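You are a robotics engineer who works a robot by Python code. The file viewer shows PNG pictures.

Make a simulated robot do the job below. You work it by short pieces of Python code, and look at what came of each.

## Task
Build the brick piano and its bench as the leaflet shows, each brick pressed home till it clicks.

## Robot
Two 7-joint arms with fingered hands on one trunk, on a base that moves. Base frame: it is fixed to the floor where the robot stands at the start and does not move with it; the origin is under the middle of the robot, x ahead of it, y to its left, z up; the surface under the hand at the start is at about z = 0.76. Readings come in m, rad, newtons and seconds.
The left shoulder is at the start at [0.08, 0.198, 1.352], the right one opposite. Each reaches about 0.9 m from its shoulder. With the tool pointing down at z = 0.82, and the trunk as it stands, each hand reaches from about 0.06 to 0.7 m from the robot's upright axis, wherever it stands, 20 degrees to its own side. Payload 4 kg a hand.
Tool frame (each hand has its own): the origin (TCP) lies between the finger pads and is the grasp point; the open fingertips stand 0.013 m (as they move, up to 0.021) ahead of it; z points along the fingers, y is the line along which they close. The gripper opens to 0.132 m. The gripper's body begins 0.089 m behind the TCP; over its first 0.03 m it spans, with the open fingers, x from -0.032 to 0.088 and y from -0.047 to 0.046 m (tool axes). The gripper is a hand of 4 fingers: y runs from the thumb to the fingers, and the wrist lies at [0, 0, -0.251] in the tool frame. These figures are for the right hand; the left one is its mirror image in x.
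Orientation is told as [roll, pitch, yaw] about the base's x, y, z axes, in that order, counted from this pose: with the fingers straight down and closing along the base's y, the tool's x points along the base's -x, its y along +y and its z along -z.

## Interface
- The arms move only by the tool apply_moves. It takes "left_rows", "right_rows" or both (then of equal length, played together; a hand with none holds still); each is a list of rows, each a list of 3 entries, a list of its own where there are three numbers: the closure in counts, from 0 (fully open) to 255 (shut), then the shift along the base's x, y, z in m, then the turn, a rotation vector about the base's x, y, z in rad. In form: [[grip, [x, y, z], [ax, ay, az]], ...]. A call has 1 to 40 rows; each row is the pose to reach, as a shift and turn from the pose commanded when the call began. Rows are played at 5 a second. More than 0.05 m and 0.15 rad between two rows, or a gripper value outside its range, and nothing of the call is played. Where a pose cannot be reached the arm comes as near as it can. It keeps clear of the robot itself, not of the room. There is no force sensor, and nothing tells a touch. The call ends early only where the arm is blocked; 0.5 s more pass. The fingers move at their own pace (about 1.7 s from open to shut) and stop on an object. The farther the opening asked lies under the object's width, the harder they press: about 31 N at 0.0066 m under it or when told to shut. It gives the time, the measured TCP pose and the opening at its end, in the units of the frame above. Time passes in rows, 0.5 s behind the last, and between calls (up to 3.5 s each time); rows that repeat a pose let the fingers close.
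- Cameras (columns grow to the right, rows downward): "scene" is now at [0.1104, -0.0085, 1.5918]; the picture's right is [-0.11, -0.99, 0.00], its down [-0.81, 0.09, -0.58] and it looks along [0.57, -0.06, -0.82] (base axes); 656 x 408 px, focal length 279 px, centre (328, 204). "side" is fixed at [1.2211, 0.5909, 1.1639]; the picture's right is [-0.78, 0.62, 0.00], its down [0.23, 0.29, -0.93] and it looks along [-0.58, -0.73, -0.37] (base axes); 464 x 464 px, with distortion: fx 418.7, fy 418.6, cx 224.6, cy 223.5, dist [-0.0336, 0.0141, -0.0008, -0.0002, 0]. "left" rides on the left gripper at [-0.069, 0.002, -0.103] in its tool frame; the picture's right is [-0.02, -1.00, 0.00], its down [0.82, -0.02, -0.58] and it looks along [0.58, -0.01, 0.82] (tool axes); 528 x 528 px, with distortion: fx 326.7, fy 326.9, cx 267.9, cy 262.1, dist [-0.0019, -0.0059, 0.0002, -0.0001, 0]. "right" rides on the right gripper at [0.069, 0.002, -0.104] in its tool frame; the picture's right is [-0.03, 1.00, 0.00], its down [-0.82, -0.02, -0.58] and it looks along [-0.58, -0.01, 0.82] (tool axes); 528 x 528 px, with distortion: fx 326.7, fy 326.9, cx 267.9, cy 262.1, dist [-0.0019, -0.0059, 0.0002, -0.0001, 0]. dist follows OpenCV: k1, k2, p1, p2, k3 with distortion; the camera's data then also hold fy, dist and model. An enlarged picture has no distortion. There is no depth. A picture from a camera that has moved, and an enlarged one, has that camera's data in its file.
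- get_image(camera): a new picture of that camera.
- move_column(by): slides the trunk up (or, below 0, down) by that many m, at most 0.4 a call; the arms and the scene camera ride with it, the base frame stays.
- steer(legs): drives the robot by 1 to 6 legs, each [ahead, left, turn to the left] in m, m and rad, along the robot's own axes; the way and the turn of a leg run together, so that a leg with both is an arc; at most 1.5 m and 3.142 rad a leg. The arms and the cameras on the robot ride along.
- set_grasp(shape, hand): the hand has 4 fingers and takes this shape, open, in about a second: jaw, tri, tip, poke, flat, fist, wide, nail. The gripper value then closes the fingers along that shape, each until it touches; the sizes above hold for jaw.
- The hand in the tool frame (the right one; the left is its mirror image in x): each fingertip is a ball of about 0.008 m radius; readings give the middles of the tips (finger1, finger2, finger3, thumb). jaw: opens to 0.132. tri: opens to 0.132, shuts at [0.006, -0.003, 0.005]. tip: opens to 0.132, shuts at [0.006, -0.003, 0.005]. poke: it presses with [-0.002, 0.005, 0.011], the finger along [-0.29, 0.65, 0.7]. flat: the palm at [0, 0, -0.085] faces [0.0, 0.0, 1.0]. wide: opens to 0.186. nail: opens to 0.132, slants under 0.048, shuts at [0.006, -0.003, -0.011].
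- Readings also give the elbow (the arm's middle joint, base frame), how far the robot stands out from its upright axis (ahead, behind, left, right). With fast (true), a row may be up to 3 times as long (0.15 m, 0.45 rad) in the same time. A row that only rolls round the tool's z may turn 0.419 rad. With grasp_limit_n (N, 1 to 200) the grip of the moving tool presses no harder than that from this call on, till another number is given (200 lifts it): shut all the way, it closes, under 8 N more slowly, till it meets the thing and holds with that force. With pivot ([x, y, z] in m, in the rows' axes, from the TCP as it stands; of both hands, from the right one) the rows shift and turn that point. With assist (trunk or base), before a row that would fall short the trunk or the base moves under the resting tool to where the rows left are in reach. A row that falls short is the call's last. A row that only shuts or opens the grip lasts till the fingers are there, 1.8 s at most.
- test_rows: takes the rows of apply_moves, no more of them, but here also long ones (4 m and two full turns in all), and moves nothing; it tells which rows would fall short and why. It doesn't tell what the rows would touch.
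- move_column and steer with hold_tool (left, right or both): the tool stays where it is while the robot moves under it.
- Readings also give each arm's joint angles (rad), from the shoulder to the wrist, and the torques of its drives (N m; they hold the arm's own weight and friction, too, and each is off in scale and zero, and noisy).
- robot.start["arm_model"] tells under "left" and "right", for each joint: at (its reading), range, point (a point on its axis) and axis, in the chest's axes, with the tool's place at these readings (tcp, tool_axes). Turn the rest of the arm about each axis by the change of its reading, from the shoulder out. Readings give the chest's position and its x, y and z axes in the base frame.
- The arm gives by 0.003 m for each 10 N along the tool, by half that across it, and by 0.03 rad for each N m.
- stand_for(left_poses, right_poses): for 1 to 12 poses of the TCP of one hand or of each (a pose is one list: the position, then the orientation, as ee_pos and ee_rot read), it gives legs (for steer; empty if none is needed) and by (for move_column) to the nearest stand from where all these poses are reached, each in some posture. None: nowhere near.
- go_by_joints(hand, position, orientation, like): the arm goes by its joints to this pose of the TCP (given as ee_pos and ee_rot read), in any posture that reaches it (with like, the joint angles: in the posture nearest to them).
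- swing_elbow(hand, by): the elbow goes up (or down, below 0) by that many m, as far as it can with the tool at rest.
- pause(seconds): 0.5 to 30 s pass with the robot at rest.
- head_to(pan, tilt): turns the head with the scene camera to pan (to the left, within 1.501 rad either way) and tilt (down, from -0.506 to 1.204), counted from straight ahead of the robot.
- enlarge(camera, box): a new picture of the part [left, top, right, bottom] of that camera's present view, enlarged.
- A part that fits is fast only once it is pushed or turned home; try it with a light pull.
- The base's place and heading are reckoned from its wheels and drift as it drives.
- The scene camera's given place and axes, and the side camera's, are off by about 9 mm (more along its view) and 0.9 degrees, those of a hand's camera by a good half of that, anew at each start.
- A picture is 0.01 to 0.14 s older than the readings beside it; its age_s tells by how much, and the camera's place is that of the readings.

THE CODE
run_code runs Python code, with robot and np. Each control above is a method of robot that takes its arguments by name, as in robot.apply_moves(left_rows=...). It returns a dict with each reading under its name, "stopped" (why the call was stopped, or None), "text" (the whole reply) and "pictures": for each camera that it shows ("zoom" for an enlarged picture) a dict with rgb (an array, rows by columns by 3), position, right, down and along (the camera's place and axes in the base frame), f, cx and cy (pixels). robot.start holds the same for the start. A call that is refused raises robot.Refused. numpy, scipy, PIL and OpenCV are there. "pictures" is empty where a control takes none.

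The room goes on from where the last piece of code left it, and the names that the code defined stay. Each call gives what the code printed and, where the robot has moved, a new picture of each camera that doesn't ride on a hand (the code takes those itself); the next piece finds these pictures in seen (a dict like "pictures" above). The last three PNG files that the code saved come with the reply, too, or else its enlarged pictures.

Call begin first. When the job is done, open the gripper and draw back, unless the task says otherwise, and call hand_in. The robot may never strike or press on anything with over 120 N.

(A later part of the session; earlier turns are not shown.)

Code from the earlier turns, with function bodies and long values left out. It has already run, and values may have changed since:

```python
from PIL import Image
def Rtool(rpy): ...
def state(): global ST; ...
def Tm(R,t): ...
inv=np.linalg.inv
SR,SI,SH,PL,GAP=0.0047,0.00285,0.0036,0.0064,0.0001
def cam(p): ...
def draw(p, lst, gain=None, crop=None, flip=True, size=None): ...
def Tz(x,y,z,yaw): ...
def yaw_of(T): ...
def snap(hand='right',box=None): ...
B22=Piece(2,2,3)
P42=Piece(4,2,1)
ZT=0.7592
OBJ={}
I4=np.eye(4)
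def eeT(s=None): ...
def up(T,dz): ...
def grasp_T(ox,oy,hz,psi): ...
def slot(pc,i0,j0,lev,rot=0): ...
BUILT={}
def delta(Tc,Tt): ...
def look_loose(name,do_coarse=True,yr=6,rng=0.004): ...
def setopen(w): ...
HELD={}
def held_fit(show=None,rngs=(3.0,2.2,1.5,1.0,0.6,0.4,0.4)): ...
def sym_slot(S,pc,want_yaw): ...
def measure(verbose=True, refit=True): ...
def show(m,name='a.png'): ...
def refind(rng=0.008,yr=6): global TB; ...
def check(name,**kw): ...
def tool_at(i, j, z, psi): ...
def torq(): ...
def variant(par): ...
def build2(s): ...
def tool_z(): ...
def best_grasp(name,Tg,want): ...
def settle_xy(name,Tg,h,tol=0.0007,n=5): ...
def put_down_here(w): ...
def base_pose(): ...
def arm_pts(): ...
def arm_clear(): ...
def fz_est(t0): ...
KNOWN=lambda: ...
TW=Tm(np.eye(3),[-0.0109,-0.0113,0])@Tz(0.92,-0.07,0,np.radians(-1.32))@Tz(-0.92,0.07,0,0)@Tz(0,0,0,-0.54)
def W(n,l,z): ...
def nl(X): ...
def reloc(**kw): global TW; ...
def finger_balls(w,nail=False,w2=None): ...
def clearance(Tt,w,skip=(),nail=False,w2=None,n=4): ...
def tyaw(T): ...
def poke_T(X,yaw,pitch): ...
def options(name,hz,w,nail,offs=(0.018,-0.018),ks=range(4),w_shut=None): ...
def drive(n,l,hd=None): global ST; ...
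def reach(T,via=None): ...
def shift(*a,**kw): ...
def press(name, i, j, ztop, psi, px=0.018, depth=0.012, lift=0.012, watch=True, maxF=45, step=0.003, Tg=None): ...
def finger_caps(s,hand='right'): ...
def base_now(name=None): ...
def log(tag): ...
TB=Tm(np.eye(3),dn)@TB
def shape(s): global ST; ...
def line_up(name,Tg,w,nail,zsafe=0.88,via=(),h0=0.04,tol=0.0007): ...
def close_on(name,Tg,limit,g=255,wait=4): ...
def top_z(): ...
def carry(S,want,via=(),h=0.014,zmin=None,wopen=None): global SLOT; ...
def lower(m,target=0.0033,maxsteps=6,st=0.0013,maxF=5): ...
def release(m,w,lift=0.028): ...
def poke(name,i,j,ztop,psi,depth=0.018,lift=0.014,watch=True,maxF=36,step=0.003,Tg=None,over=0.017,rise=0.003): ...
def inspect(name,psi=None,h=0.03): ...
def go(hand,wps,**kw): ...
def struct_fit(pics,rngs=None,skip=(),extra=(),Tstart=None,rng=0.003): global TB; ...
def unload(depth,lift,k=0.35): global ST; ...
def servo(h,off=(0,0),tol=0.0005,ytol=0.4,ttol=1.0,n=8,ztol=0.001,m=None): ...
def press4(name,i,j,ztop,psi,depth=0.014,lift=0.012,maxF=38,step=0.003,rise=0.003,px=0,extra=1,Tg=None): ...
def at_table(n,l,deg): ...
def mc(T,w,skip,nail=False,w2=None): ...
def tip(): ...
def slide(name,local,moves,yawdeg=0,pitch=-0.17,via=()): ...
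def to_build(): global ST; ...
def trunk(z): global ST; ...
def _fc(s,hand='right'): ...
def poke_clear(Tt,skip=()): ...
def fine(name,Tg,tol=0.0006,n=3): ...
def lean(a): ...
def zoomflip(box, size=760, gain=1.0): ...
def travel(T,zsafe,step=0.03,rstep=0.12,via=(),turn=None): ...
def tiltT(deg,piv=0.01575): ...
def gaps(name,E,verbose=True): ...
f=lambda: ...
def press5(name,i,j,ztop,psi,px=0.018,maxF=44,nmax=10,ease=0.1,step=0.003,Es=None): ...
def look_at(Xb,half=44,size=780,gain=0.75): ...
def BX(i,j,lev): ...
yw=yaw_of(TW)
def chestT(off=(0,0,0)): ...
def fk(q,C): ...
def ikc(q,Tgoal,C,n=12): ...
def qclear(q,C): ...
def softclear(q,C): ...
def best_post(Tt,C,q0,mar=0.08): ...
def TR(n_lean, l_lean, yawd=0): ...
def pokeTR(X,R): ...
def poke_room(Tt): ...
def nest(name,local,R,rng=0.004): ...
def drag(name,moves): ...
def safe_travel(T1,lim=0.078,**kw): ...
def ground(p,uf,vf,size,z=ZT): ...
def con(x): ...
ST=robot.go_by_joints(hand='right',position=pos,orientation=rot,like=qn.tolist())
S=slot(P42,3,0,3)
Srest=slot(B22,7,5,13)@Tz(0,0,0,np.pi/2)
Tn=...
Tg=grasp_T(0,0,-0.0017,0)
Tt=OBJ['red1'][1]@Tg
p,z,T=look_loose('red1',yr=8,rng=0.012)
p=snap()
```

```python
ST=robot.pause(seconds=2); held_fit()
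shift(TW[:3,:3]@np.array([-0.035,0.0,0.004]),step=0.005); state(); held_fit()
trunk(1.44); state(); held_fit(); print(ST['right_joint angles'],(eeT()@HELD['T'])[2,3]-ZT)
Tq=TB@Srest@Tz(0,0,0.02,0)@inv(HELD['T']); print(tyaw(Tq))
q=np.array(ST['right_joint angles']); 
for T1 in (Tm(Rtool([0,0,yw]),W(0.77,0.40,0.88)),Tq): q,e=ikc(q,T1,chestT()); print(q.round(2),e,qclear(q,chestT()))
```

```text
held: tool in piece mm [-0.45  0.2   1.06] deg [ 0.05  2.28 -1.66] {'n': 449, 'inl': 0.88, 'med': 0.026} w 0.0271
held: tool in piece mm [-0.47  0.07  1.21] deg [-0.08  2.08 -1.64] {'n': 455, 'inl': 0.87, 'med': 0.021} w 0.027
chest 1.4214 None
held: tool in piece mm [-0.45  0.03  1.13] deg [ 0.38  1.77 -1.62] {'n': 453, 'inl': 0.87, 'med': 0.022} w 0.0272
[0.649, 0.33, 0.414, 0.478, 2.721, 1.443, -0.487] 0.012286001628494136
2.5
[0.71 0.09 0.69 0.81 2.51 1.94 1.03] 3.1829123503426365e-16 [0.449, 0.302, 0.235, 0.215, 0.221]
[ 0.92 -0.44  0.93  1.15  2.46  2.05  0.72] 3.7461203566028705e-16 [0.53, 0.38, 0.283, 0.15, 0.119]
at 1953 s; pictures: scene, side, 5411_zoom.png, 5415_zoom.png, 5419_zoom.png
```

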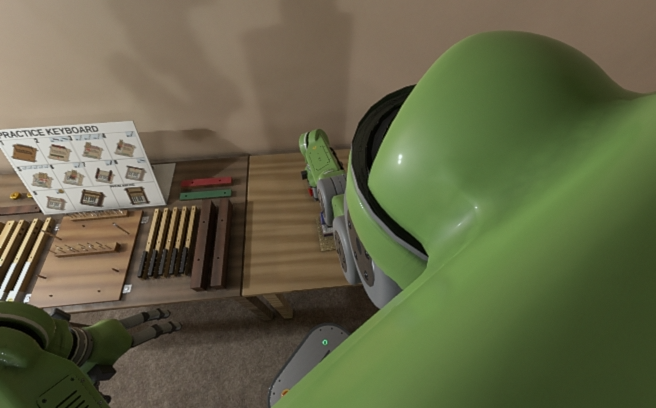

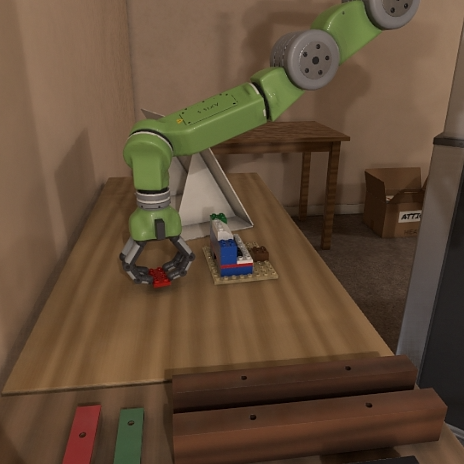

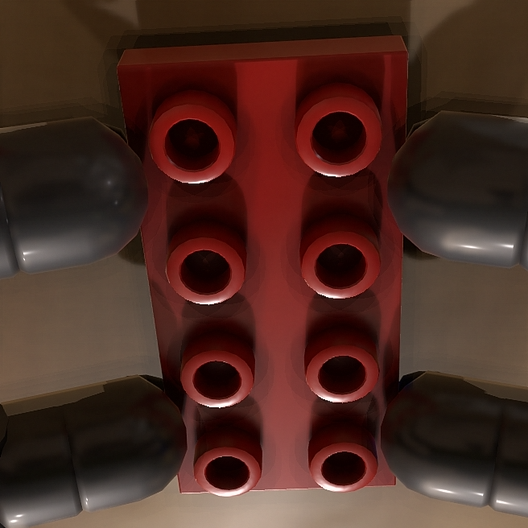

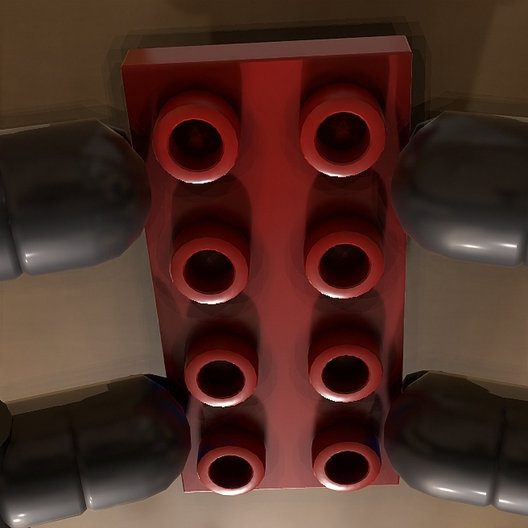

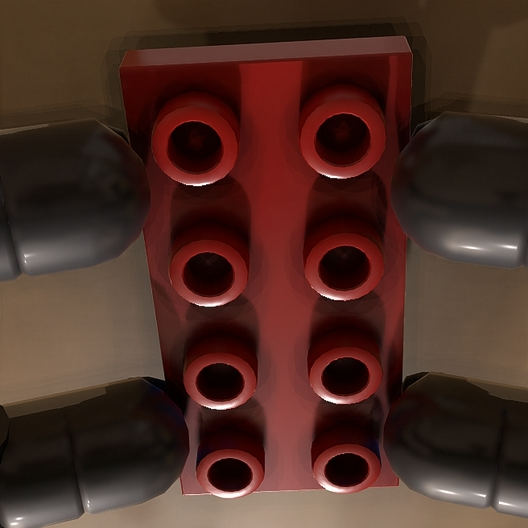

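```python
travel(Tm(Rtool([0,0,yw+0.045]),W(0.775,0.42,0.785)),0,step=0.008,rstep=0.07); state(); held_fit()
SLOT=Srest
travel(TB@SLOT@Tz(0,0,0.035,0)@inv(HELD['T']),0.885,step=0.009,rstep=0.05); state(); held_fit(); arm_clear()
refind(rng=0.012,yr=3); m=measure(); show(m)
```

```text
right pos [0.8676, -0.0502, 0.7852] rot [-0.001, 0.0, -0.52] w 0.0274 stopped None
held: tool in piece mm [-0.59  0.46  1.04] deg [-0.9   1.9  -1.46] {'n': 448, 'inl': 0.92, 'med': 0.025} w 0.0276
right pos [0.7015, -0.0689, 0.886] rot [-0.018, 0.028, -0.528] w 0.0276 stopped None
held: tool in piece mm [-0.51  0.4   1.  ] deg [-0.64  1.33 -1.44] {'n': 449, 'inl': 0.9, 'med': 0.023} w 0.0276
arm axis to leaflet 0.124 seg 6 pts(n,l,z) [[0.304, 0.356, 1.424], [0.235, 0.363, 1.272], [0.343, 0.352, 1.139], [0.649, 0.322, 1.137]]
refind [ 0.6959 -0.0111  0.7592] -2.0718
off i,j,z mm [-0.37  2.26 36.1 ] deg [-0.28 -0.4  -0.01] fit 0.77 0.92 base [ 0.6954 -0.0113  0.76  ] -2.074 tcp-in-piece [-0.5  0.4  1. ]
at 1967 s; pictures: scene, side, a.png
```

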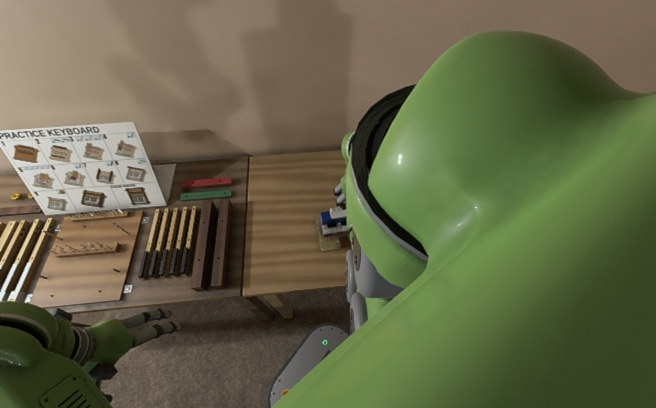

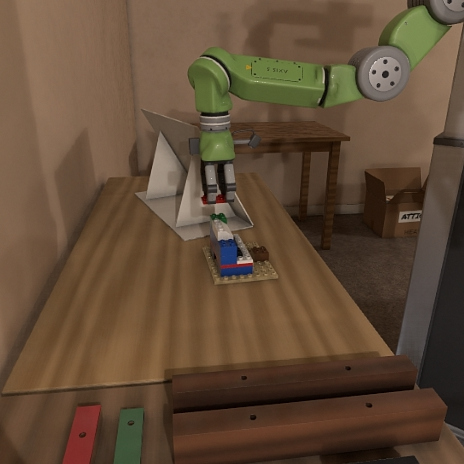

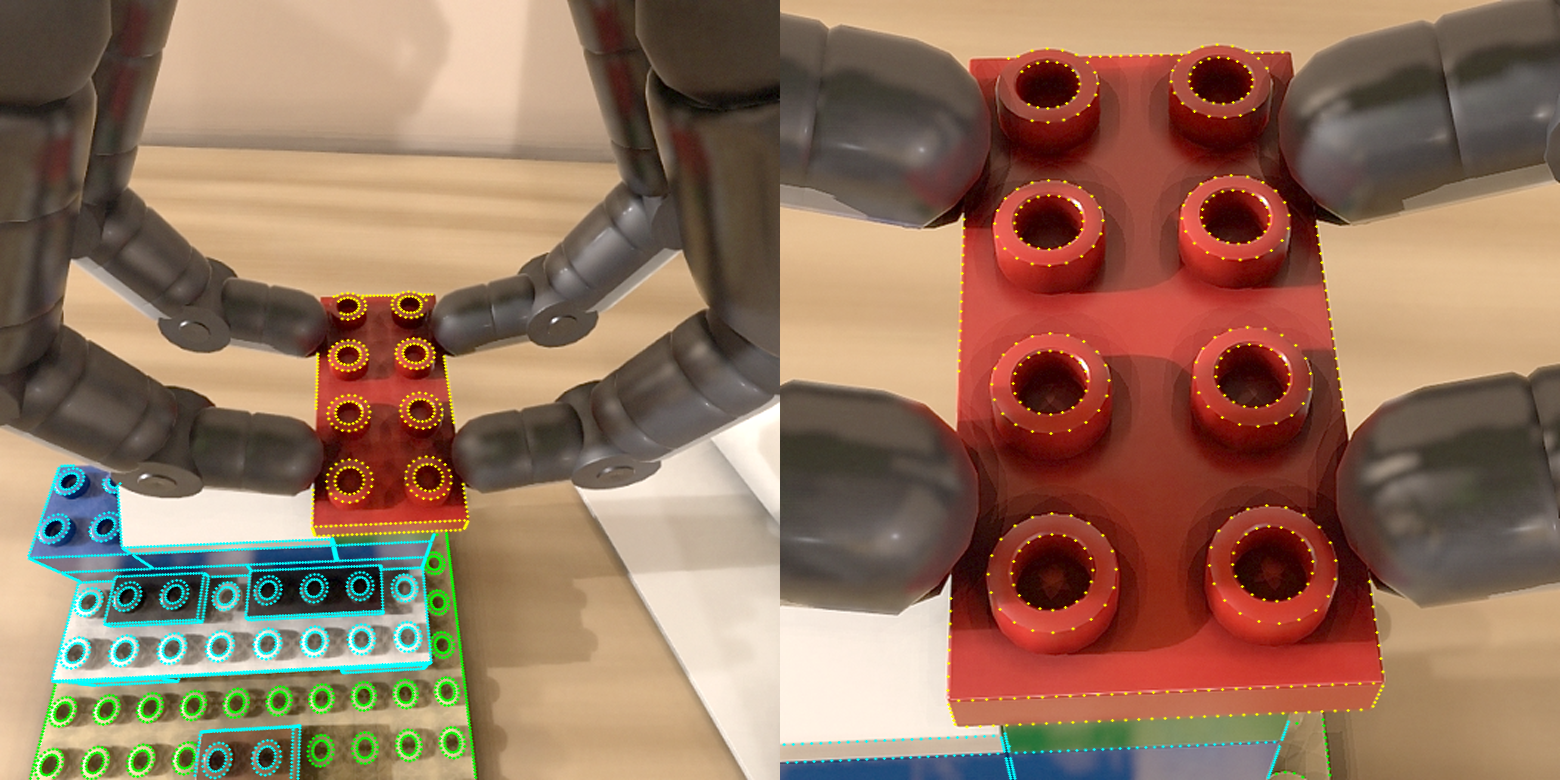

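```python
m=servo(0.014,m=m,tol=0.0008)
m=servo(0.0062,m=m,tol=0.0004,ytol=0.5,ttol=1.0)
m=lower(m,maxF=3.5,target=0.0040,st=0.0011)
show(m)
```

```text
off i,j,z mm [ 1.63  0.57 13.57] deg [-0.39 -0.38 -0.02] fit 0.82 0.92 base [ 0.6946 -0.0109  0.7594] -2.0736 tcp-in-piece [-0.5  0.4  1. ]
off i,j,z mm [ 0.06 -0.33 14.01] deg [-0.37 -0.44 -0.01] fit 0.8 0.91 base [ 0.6954 -0.012   0.7597] -2.0733 tcp-in-piece [-0.5  0.4  1. ]
off i,j,z mm [-0.4  -0.03  5.59] deg [-0.49 -0.41 -0.02] fit 0.83 0.93 base [ 0.6954 -0.0105  0.7588] -2.073 tcp-in-piece [-0.4  0.4  0.9]
off i,j,z mm [-0.23 -0.46  4.24] deg [-0.42 -0.36 -0.02] fit 0.82 0.94 base [ 0.6956 -0.0111  0.7606] -2.0729 tcp-in-piece [-0.4  0.4  0.9]
   cmd 1.1 F [-1.5  4.4  5.1]
at 1971 s; pictures: scene, side, a.png
```

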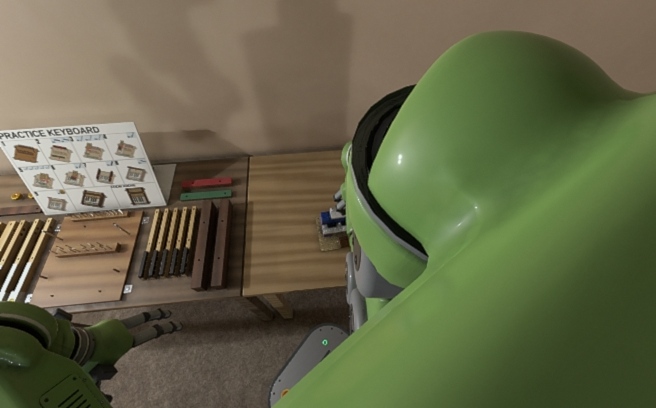

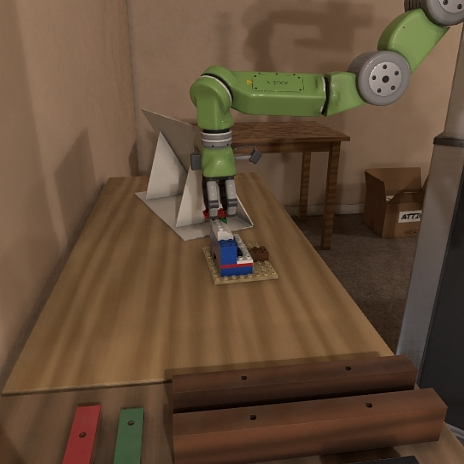

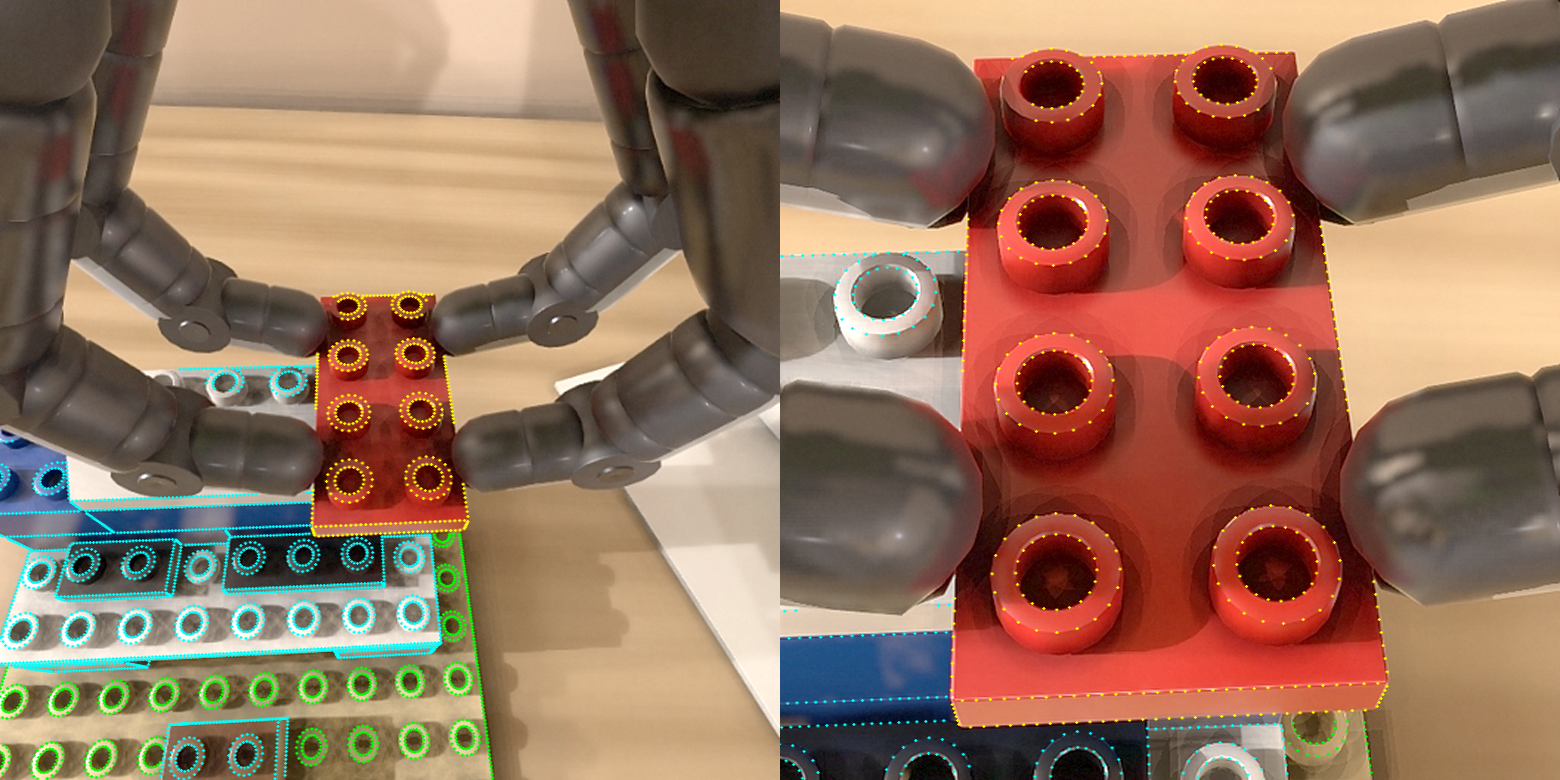

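```python
r=release(m,0.040,lift=0.035)
m=gaps('red1',[Tz(0,0,0.0035,0)])
```

```text
refind [ 0.6946 -0.0111  0.7592] -2.0686
red1 off i,j,z mm [-0.14  0.2   3.76] deg [ 1.89 -1.5   0.81] fit 0.79 0.88 base [ 0.695  -0.0111  0.7593] -2.0735
   on-grid fit: z 4.14 deg [-2.8  -1.72 -0.  ] corner gaps [3.96 2.42 5.86 4.33] 0.62
   gaps [3.14 2.32 5.22 4.4 ] deg [-1.5  -1.88  0.84] 0.88 0.79
at 1976 s; pictures: scene, side, a.png
```

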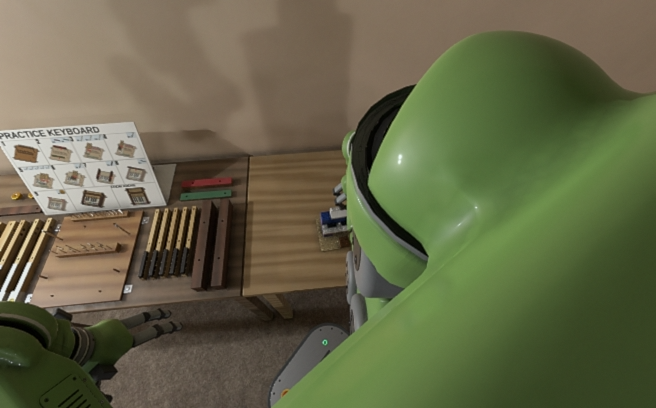

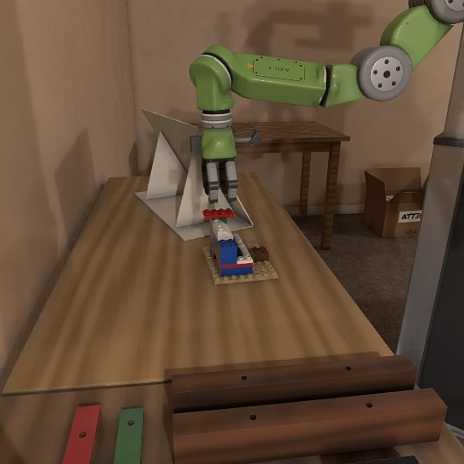

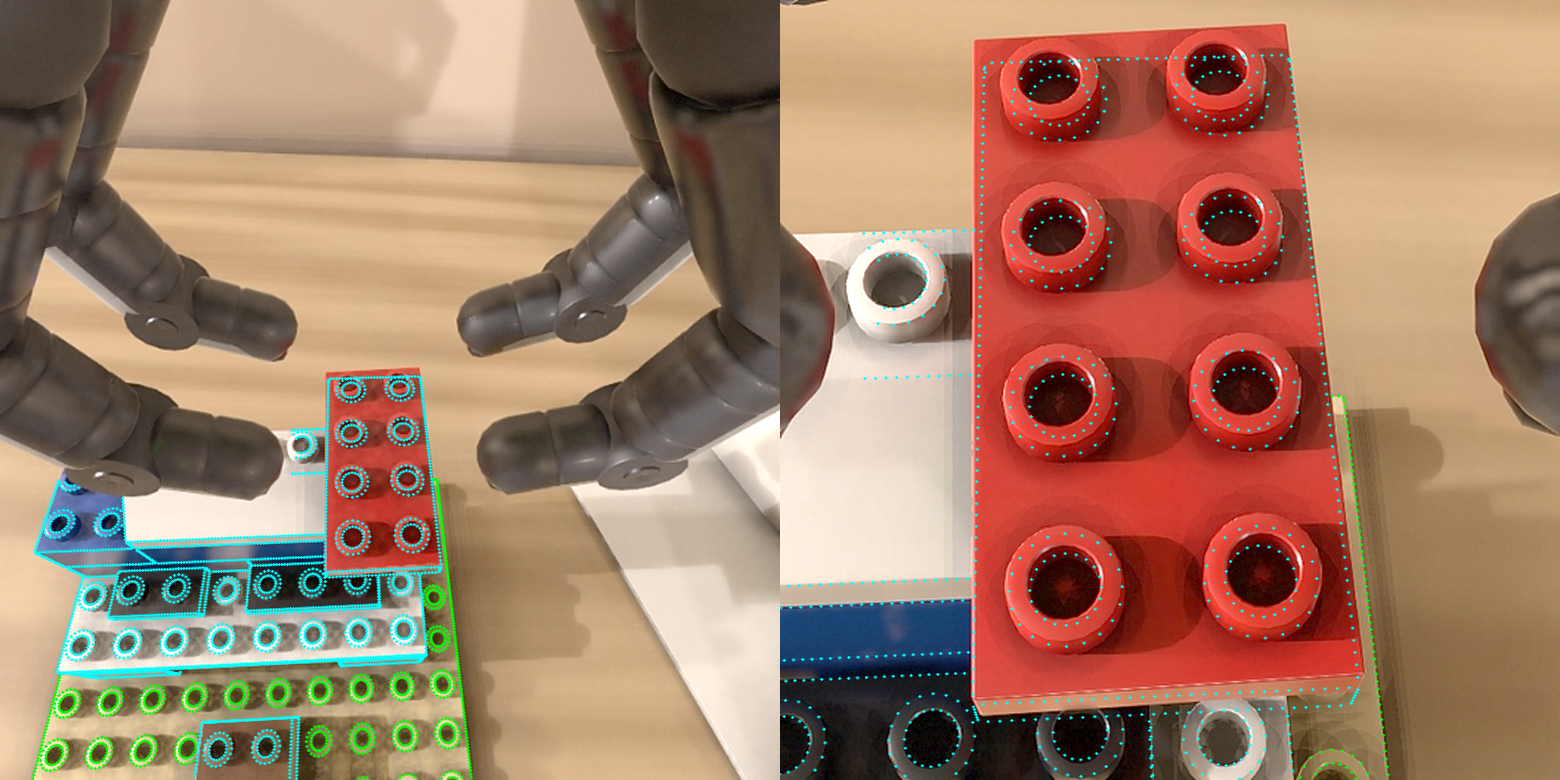

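```python
Ge=grasp_T(0,0,0.0085,3*np.pi/2)@Tz(-0.018,0,0,0); Tt=m['Th']@Ge; E=m['E']; print(tyaw(Tt))
shift([0,0,0.015],step=0.008); shape('jaw'); setopen(0.074); state()
print(clearance(up(Tt,0.035),0.074,n=3),clearance(Tt,0.074,n=5))
travel(up(Tt,0.035),0,step=0.012,rstep=0.09); state(); arm_clear(); refind(rng=0.005,yr=2)
m=gaps('red1',[E]); shift(*delta(m['Tw'],up(m['Th']@Ge,0.016)),step=0.006,hold=2)
for k in range(4):
    m=gaps('red1',[m['E']]); d,rv=delta(m['Tw'],up(m['Th']@Ge,0.016)); print((d*1000).round(1),np.degrees(rv).round(1))
    if np.abs(d).max()<0.0008: break
    shift(d*0.8,hold=2)
shift([0,0,d[2]-0.016],step=0.003,hold=2)
for k in range(4):
    m=gaps('red1',[m['E']]); d,rv=delta(m['Tw'],m['Th']@Ge); print((d*1000).round(1),np.degrees(rv).round(1))
    if np.abs(d).max()<0.0006: break
    shift(d*0.7,hold=2)
show(m)
```

```text
-85.2
[('red1', 25.6), ('green', 41.0), ('slope', 46.3)] [('red1', 5.0), ('green', 21.6), ('slope', 25.9), ('b22d', 30.3), ('b24a', 33.8)]
right pos [0.6926, -0.0835, 0.8963] rot [0.029, -0.033, -2.06] w 0.0747 stopped None
arm axis to leaflet 0.109 seg 6 pts(n,l,z) [[0.304, 0.356, 1.424], [0.245, 0.365, 1.268], [0.332, 0.352, 1.12], [0.634, 0.306, 1.147]]
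refind [ 0.694  -0.0111  0.7592] -2.0823
   gaps [3.24 2.33 5.3  4.4 ] deg [-1.64 -1.86  0.85] 0.91 0.73
   gaps [3.26 2.32 5.35 4.41] deg [-1.7  -1.89  0.84] 0.91 0.78
[ 0.4 -0.2  0. ] [-0.4  0.  -0. ]
   gaps [3.19 2.26 5.29 4.37] deg [-1.69 -1.9   0.9 ] 0.9 0.78
[-0.3 -0.4  0.6] [-0.4  0.  -0.1]
at 1989 s; pictures: scene, side, a.png
```

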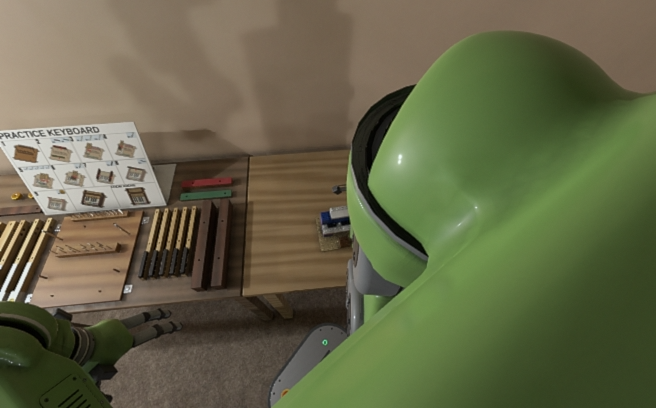

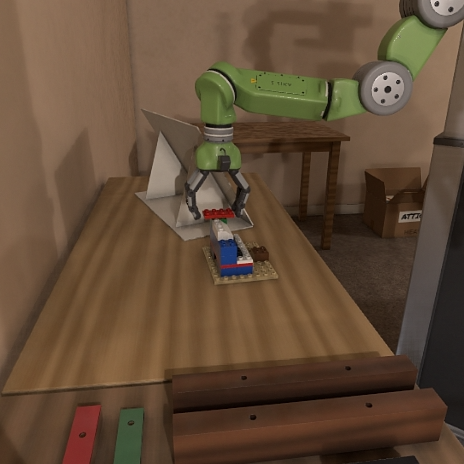

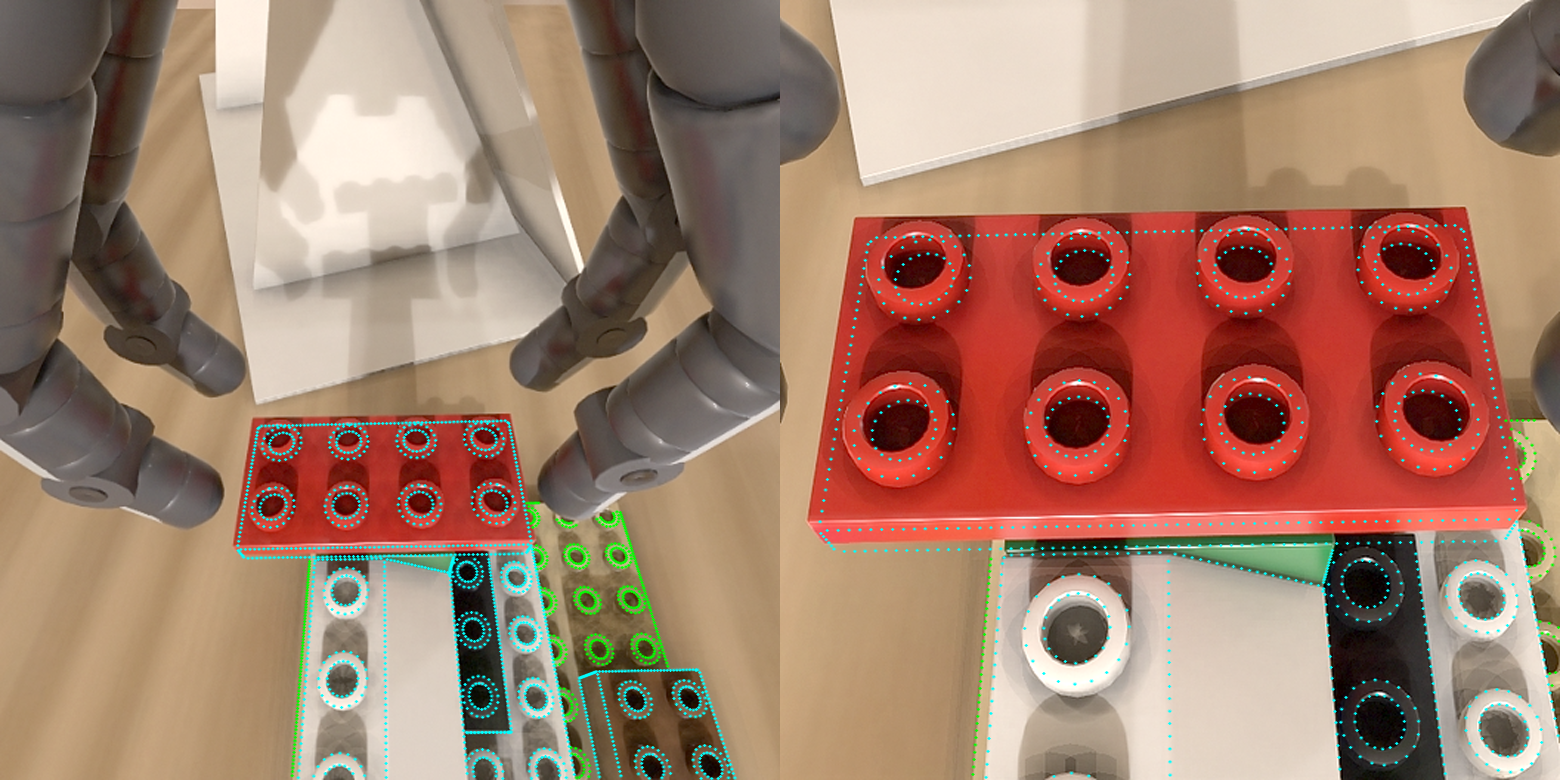

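```python
OBJ['red1']=[P42,m['Th'].copy()]; del BUILT['red1']
r=close_on('red1',Ge,8,wait=7)
```

```text
shut 0.0384 [[0.0176, 0.0371, 0.0051], [-0.0181, 0.0055, 0.0059], [-0.017, -0.006, 0.0043], [0.0177, -0.0367, 0.0051]]
held: tool in piece mm [ -0.91 -17.38   7.88] deg [  0.38  -1.56 -90.15] {'n': 557, 'inl': 0.87, 'med': 0.039} w 0.0384
held: tool in piece mm [ -0.9  -17.39   7.9 ] deg [  0.4   -1.6  -90.13] {'n': 557, 'inl': 0.87, 'med': 0.038} w 0.0384
held: tool in piece mm [ -0.9  -17.38   7.91] deg [  0.41  -1.59 -90.13] {'n': 557, 'inl': 0.86, 'med': 0.039} w 0.0384
held: tool in piece mm [ -0.9  -17.37   7.91] deg [  0.4   -1.59 -90.14] {'n': 557, 'inl': 0.85, 'med': 0.039} w 0.0384
held: tool in piece mm [ -0.9  -17.37   7.92] deg [  0.41  -1.6  -90.13] {'n': 557, 'inl': 0.85, 'med': 0.039} w 0.0384
underside over table mm 107.3
at 1998 s; pictures: scene, side, a.png
```

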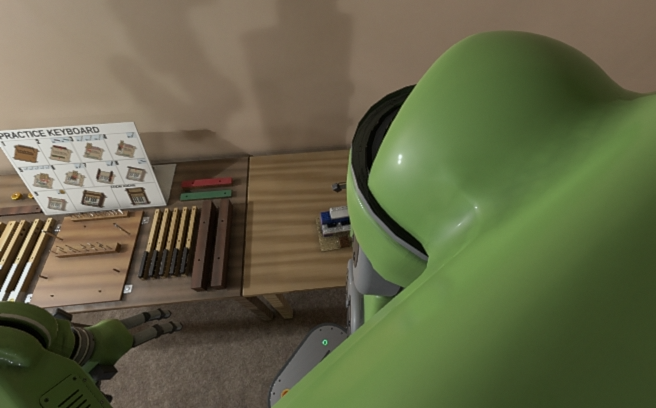

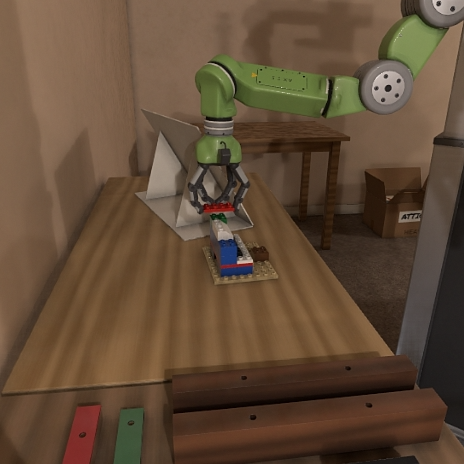

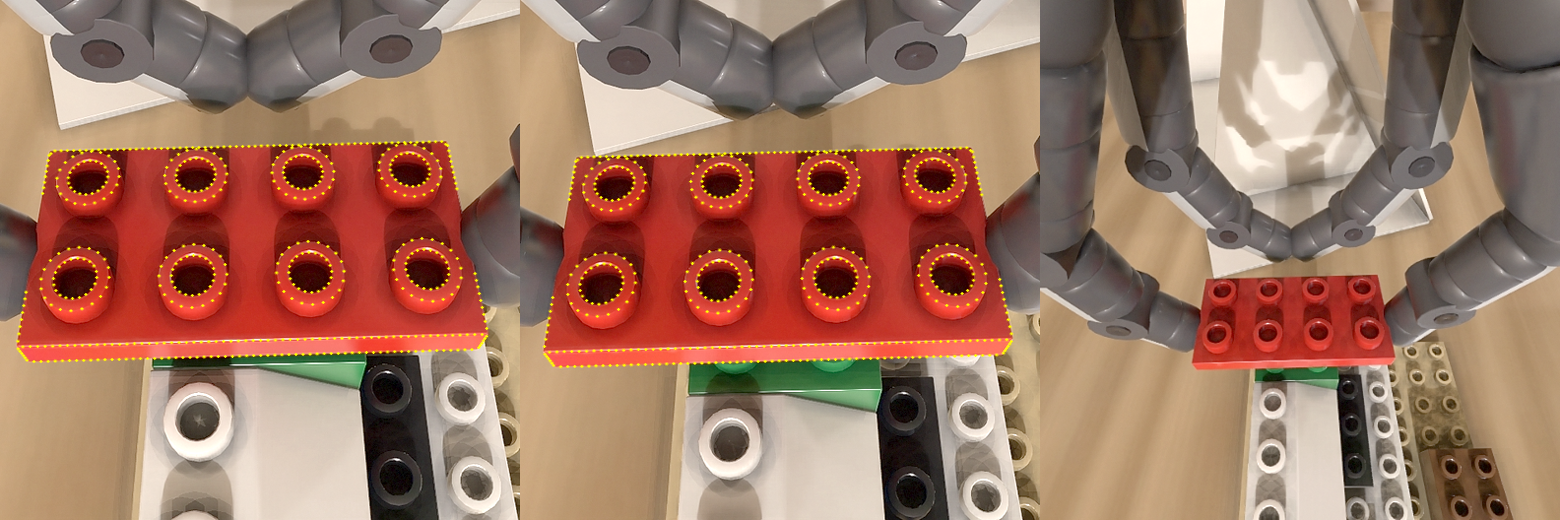

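```python
travel(Tm(Rtool([0,0,yw+np.radians(-86)]),W(0.645,0.40,0.895)),0.895,step=0.012,rstep=0.08); state()
drive(-0.015,0.43); state(); print(nl(eeT()[:3,3]),ST['right_joint angles']); held_fit()
for y in (-20,50,120,184):
    travel(Tm(Rtool([0,0,yw+np.radians(y)]),W(0.525,0.39,0.87)),0,step=0.012,rstep=0.1)
state(); print(ST['right_joint angles']); held_fit()
SLOT=sym_slot(slot(P42,3,0,3),P42,yaw_of(TW)+np.pi)
travel(Tm(eeT()[:3,:3],W(0.53,0.36,0.84)),0,step=0.01); state()
p=reloc(); print(nl(TB[:3,3]))
```

```text
right pos [0.7492, -0.0027, 0.8936] rot [0.004, -0.001, -2.074] w 0.0384 stopped None
base at [-0.016  0.425] 0.233 stopped None
[0.526 0.389] [0.686, -0.316, 0.648, 1.436, 2.36, 2.206, 2.409]
held: tool in piece mm [ -0.94 -17.35   7.93] deg [  0.37  -1.58 -90.18] {'n': 557, 'inl': 0.87, 'med': 0.038} w 0.0384
right pos [0.6415, 0.0559, 0.8699] rot [-0.001, 0.006, -0.926] w 0.0384 stopped None
right pos [0.6456, 0.0588, 0.8692] rot [0.004, -0.002, 0.308] w 0.0384 stopped None
right pos [0.6408, 0.0549, 0.8719] rot [0.001, -0.002, 1.517] w 0.0384 stopped None
right pos [0.6446, 0.0585, 0.8683] rot [-0.008, -0.006, 2.634] w 0.0384 stopped None
[0.682, -0.482, 1.009, 1.045, 2.531, 1.916, -2.131]
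held: tool in piece mm [ -0.91 -17.41   7.91] deg [  0.31  -1.57 -90.18] {'n': 557, 'inl': 0.94, 'med': 0.039} w 0.0384
right pos [0.6313, 0.0298, 0.839] rot [-0.009, 0.001, 2.638] w 0.0384 stopped None
reloc mm [-0.5  0.1  0. ] deg 0.11 {'n': 2145, 'inl': 0.45, 'med': 0.164} ['base', 'white', 'brown']
[0.605 0.361]
at 2022 s; pictures: scene, side, r.png
```

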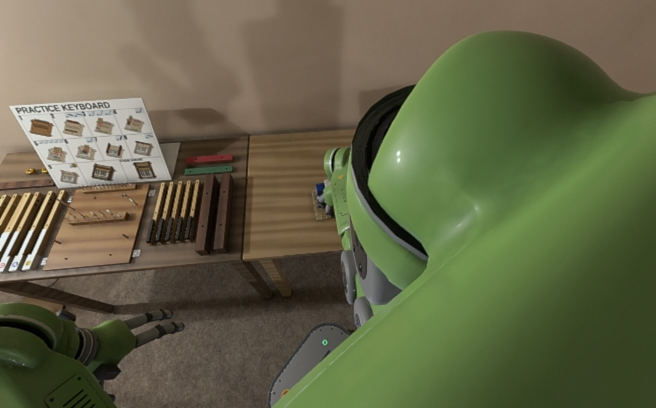

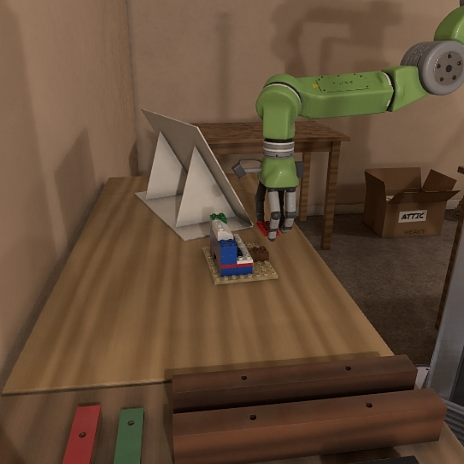

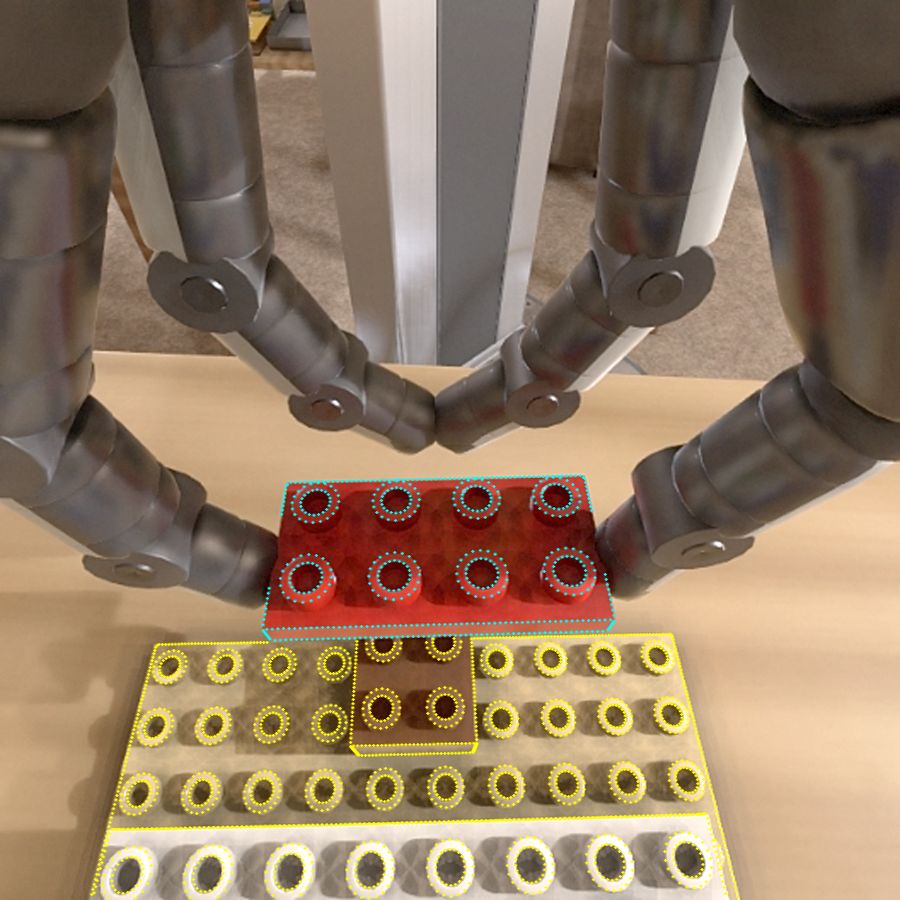

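```python
travel(TB@SLOT@Tz(0,0,0.026,0)@inv(HELD['T']),0,step=0.008); state(); held_fit(); refind(rng=0.004,yr=2)
m=measure()
m=servo(0.013,m=m,tol=0.0008)
m=servo(0.0062,m=m,tol=0.0004,ytol=0.4,ttol=1.0)
m=lower(m,maxF=8,target=0.0035)
show(m)
```

```text
right pos [0.6375, 0.0208, 0.8179] rot [0.006, -0.025, 2.64] w 0.0384 stopped None
held: tool in piece mm [ -0.92 -17.47   7.86] deg [  0.3   -1.67 -90.19] {'n': 557, 'inl': 0.94, 'med': 0.036} w 0.0384
refind [ 0.6941 -0.0124  0.7592] -2.0809
off i,j,z mm [-2.38 -2.91 26.59] deg [ 0.27 -0.05  0.16] fit 0.84 0.94 base [ 0.6943 -0.0125  0.7594] -2.0731 tcp-in-piece [ -0.9 -17.5   7.8]
off i,j,z mm [ 0.33 -0.82 13.85] deg [ 0.24 -0.07  0.16] fit 0.83 0.95 base [ 0.6951 -0.0101  0.7604] -2.0739 tcp-in-piece [ -0.9 -17.5   7.9]
off i,j,z mm [-0.36 -0.73 13.25] deg [ 0.24 -0.04  0.15] fit 0.83 0.95 base [ 0.695  -0.0118  0.7597] -2.0719 tcp-in-piece [ -0.9 -17.5   7.9]
off i,j,z mm [-0.55  0.44 13.51] deg [ 0.21 -0.04  0.14] fit 0.81 0.95 base [ 0.6952 -0.0113  0.7593] -2.073 tcp-in-piece [ -0.9 -17.5   7.8]
off i,j,z mm [ 0.44 -0.84  5.9 ] deg [ 0.23 -0.04  0.13] fit 0.83 0.95 base [ 0.6934 -0.0102  0.7594] -2.0743 tcp-in-piece [ -0.9 -17.5   7.9]
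off i,j,z mm [ 0.35 -0.79  5.99] deg [ 0.26 -0.05  0.14] fit 0.83 0.94 base [ 0.6933 -0.0104  0.7594] -2.0742 tcp-in-piece [ -0.9 -17.5   7.9]
off i,j,z mm [-0.16  0.22  6.28] deg [ 0.22 -0.07  0.13] fit 0.8 0.95 base [ 0.6932 -0.0112  0.7599] -2.0729 tcp-in-piece [ -0.9 -17.5   7.9]
off i,j,z mm [0.19 0.79 4.75] deg [ 0.26 -0.01  0.11] fit 0.82 0.93 base [ 0.6942 -0.0117  0.7603] -2.0737 tcp-in-piece [ -0.9 -17.5   7.9]
   cmd 1.3 F [-3.2  3.5  6.4]
off i,j,z mm [0.01 0.01 3.7 ] deg [-0.11 -0.08  0.2 ] fit 0.81 0.95 base [ 0.6947 -0.0119  0.7596] -2.0767 tcp-in-piece [ -0.9 -17.4   7.6]
   cmd 2.6 F [-1.8  1.6  3. ]
off i,j,z mm [0.02 0.01 3.38] deg [-0.34 -0.16  0.14] fit 0.81 0.95 base [ 0.6947 -0.0121  0.7597] -2.0757 tcp-in-piece [ -0.9 -17.5   7.3]
   cmd 3.9 F [-1.3  0.6  2.9]
at 2032 s; pictures: scene, side, a.png
```

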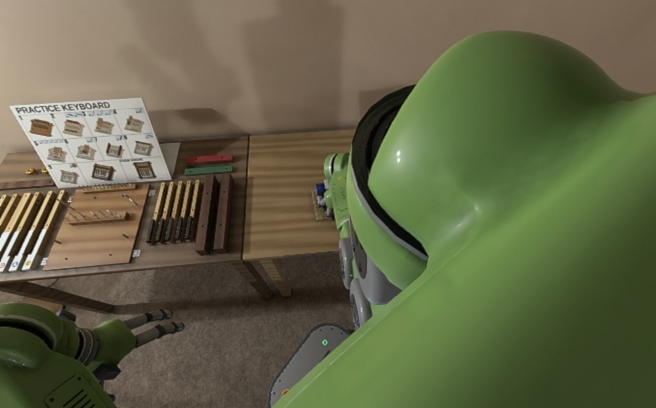

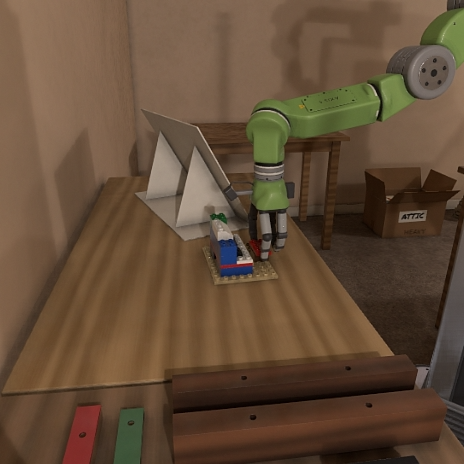

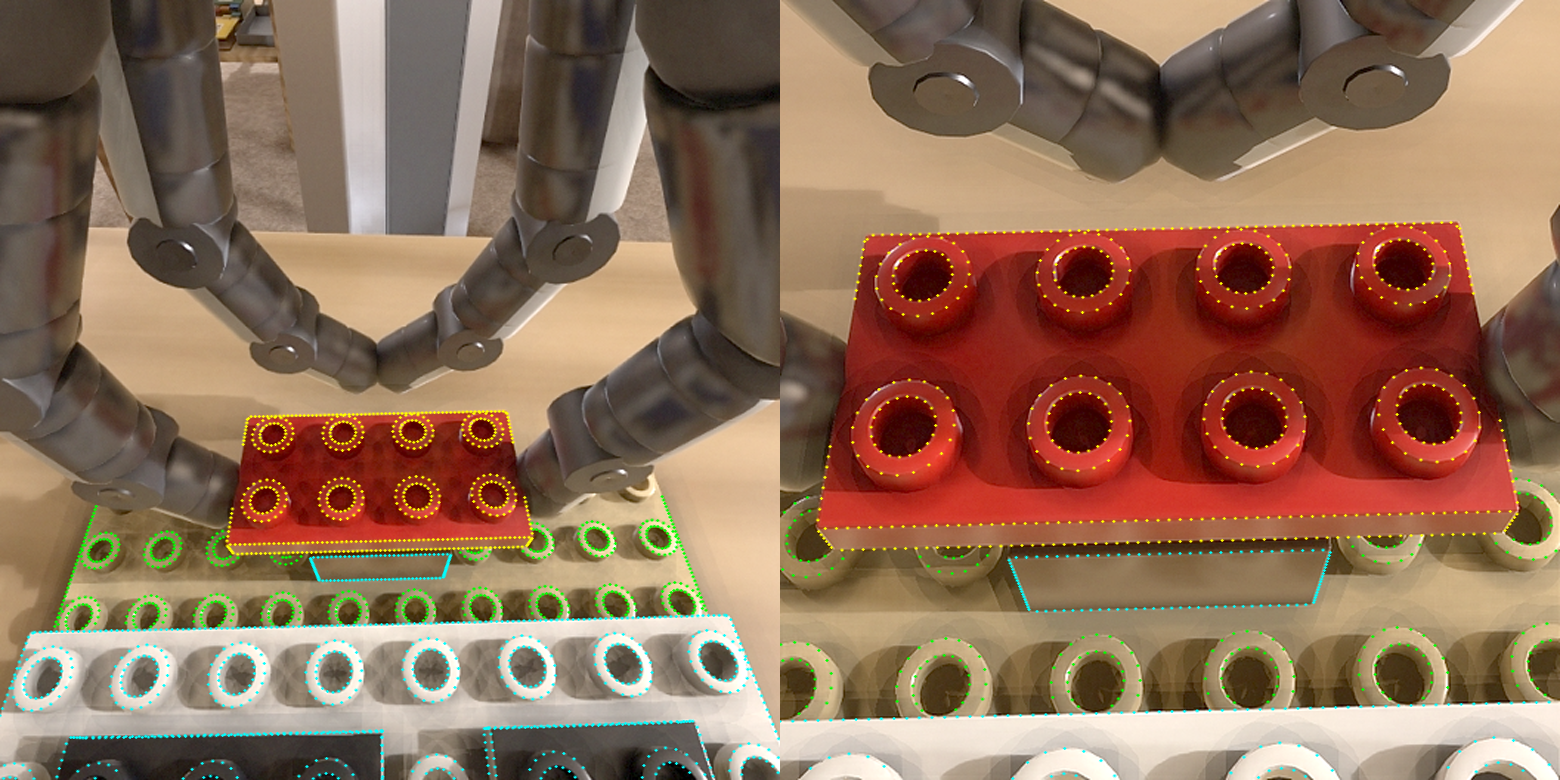

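```python
r=release(m,0.076)
m=gaps('red1',[Tz(0,0,0.0033,0)])
press5('red1',4.5,0.47,PL*5,np.pi,maxF=30,ease=0.15,Es=[m['E'],I4,Tz(0,0,0.0015,0)])
m=inspect('red1'); print(ST['right_joint angles'])
```

```text
refind [ 0.6947 -0.0111  0.7592] -2.0713
red1 off i,j,z mm [0.09 0.   3.31] deg [-0.16 -0.15  0.12] fit 0.85 0.96 base [ 0.6944 -0.012   0.761 ] -2.0764
   on-grid fit: z 3.33 deg [-0.22  0.25 -0.  ] corner gaps [3.53 3.41 3.25 3.13] 0.91
   gaps [3.26 3.17 3.43 3.34] deg [-0.17 -0.15  0.12] 0.96 0.84
right pos [0.6374, 0.02, 0.831] rot [0.002, -0.007, 2.63] w 0.0002 stopped None
press clearance [('brown', 4.7), ('base', 23.9), ('white', 25.4), ('red3', 33.8)]
left [ 0.3 -0.6 -8.7]
depth 0 F [ 0.2 -0.3  5.1] Fn 0.3 base [0.605 0.361]   gaps [ 4.74  5.12 -1.1  -0.71] deg [0.71 5.27 0.32] 0.9 0.83
depth 3 F [-1.9  0.8 13.7] Fn -2.0 base [0.605 0.359]   gaps [ 5.28  5.15 -1.78 -1.91] deg [-0.24  6.38  0.15] 0.92 0.83
depth 6 F [ 1.   0.2 12.3] Fn 0.7 base [0.605 0.36 ]   gaps [ 3.04  2.83 -1.1  -1.32] deg [-0.39  3.74  0.07] 0.9 0.82
depth 9 F [-0.6  1.6 17.1] Fn -1.4 base [0.606 0.36 ]   gaps [ 0.08 -0.09 -0.09 -0.25] deg [-0.29  0.15  0.07] 0.9 0.81
depth 12 F [-6.7  7.9 34.1] Fn -9.9 base [0.606 0.361]   gaps [-0.13 -0.35  0.12 -0.11] deg [-0.41 -0.22  0.17] 0.94 0.8
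refind [ 0.6946 -0.0101  0.7592] -2.067
baseplate [0.605 0.361] 4.3
red1 off i,j,z mm [ 0.12  0.05 -0.21] deg [ 0.32 -0.16  0.16] fit 0.85 0.94 base [ 0.6943 -0.0105  0.7606] -2.0733
   on-grid fit: z -0.32 deg [0.16 0.54 0.  ] corner gaps [-0.06  0.02 -0.67 -0.58] 0.9
[0.787, -0.456, 1.031, 1.031, 2.496, 1.963, -2.265]
at 2056 s; pictures: scene, side, a.png
```

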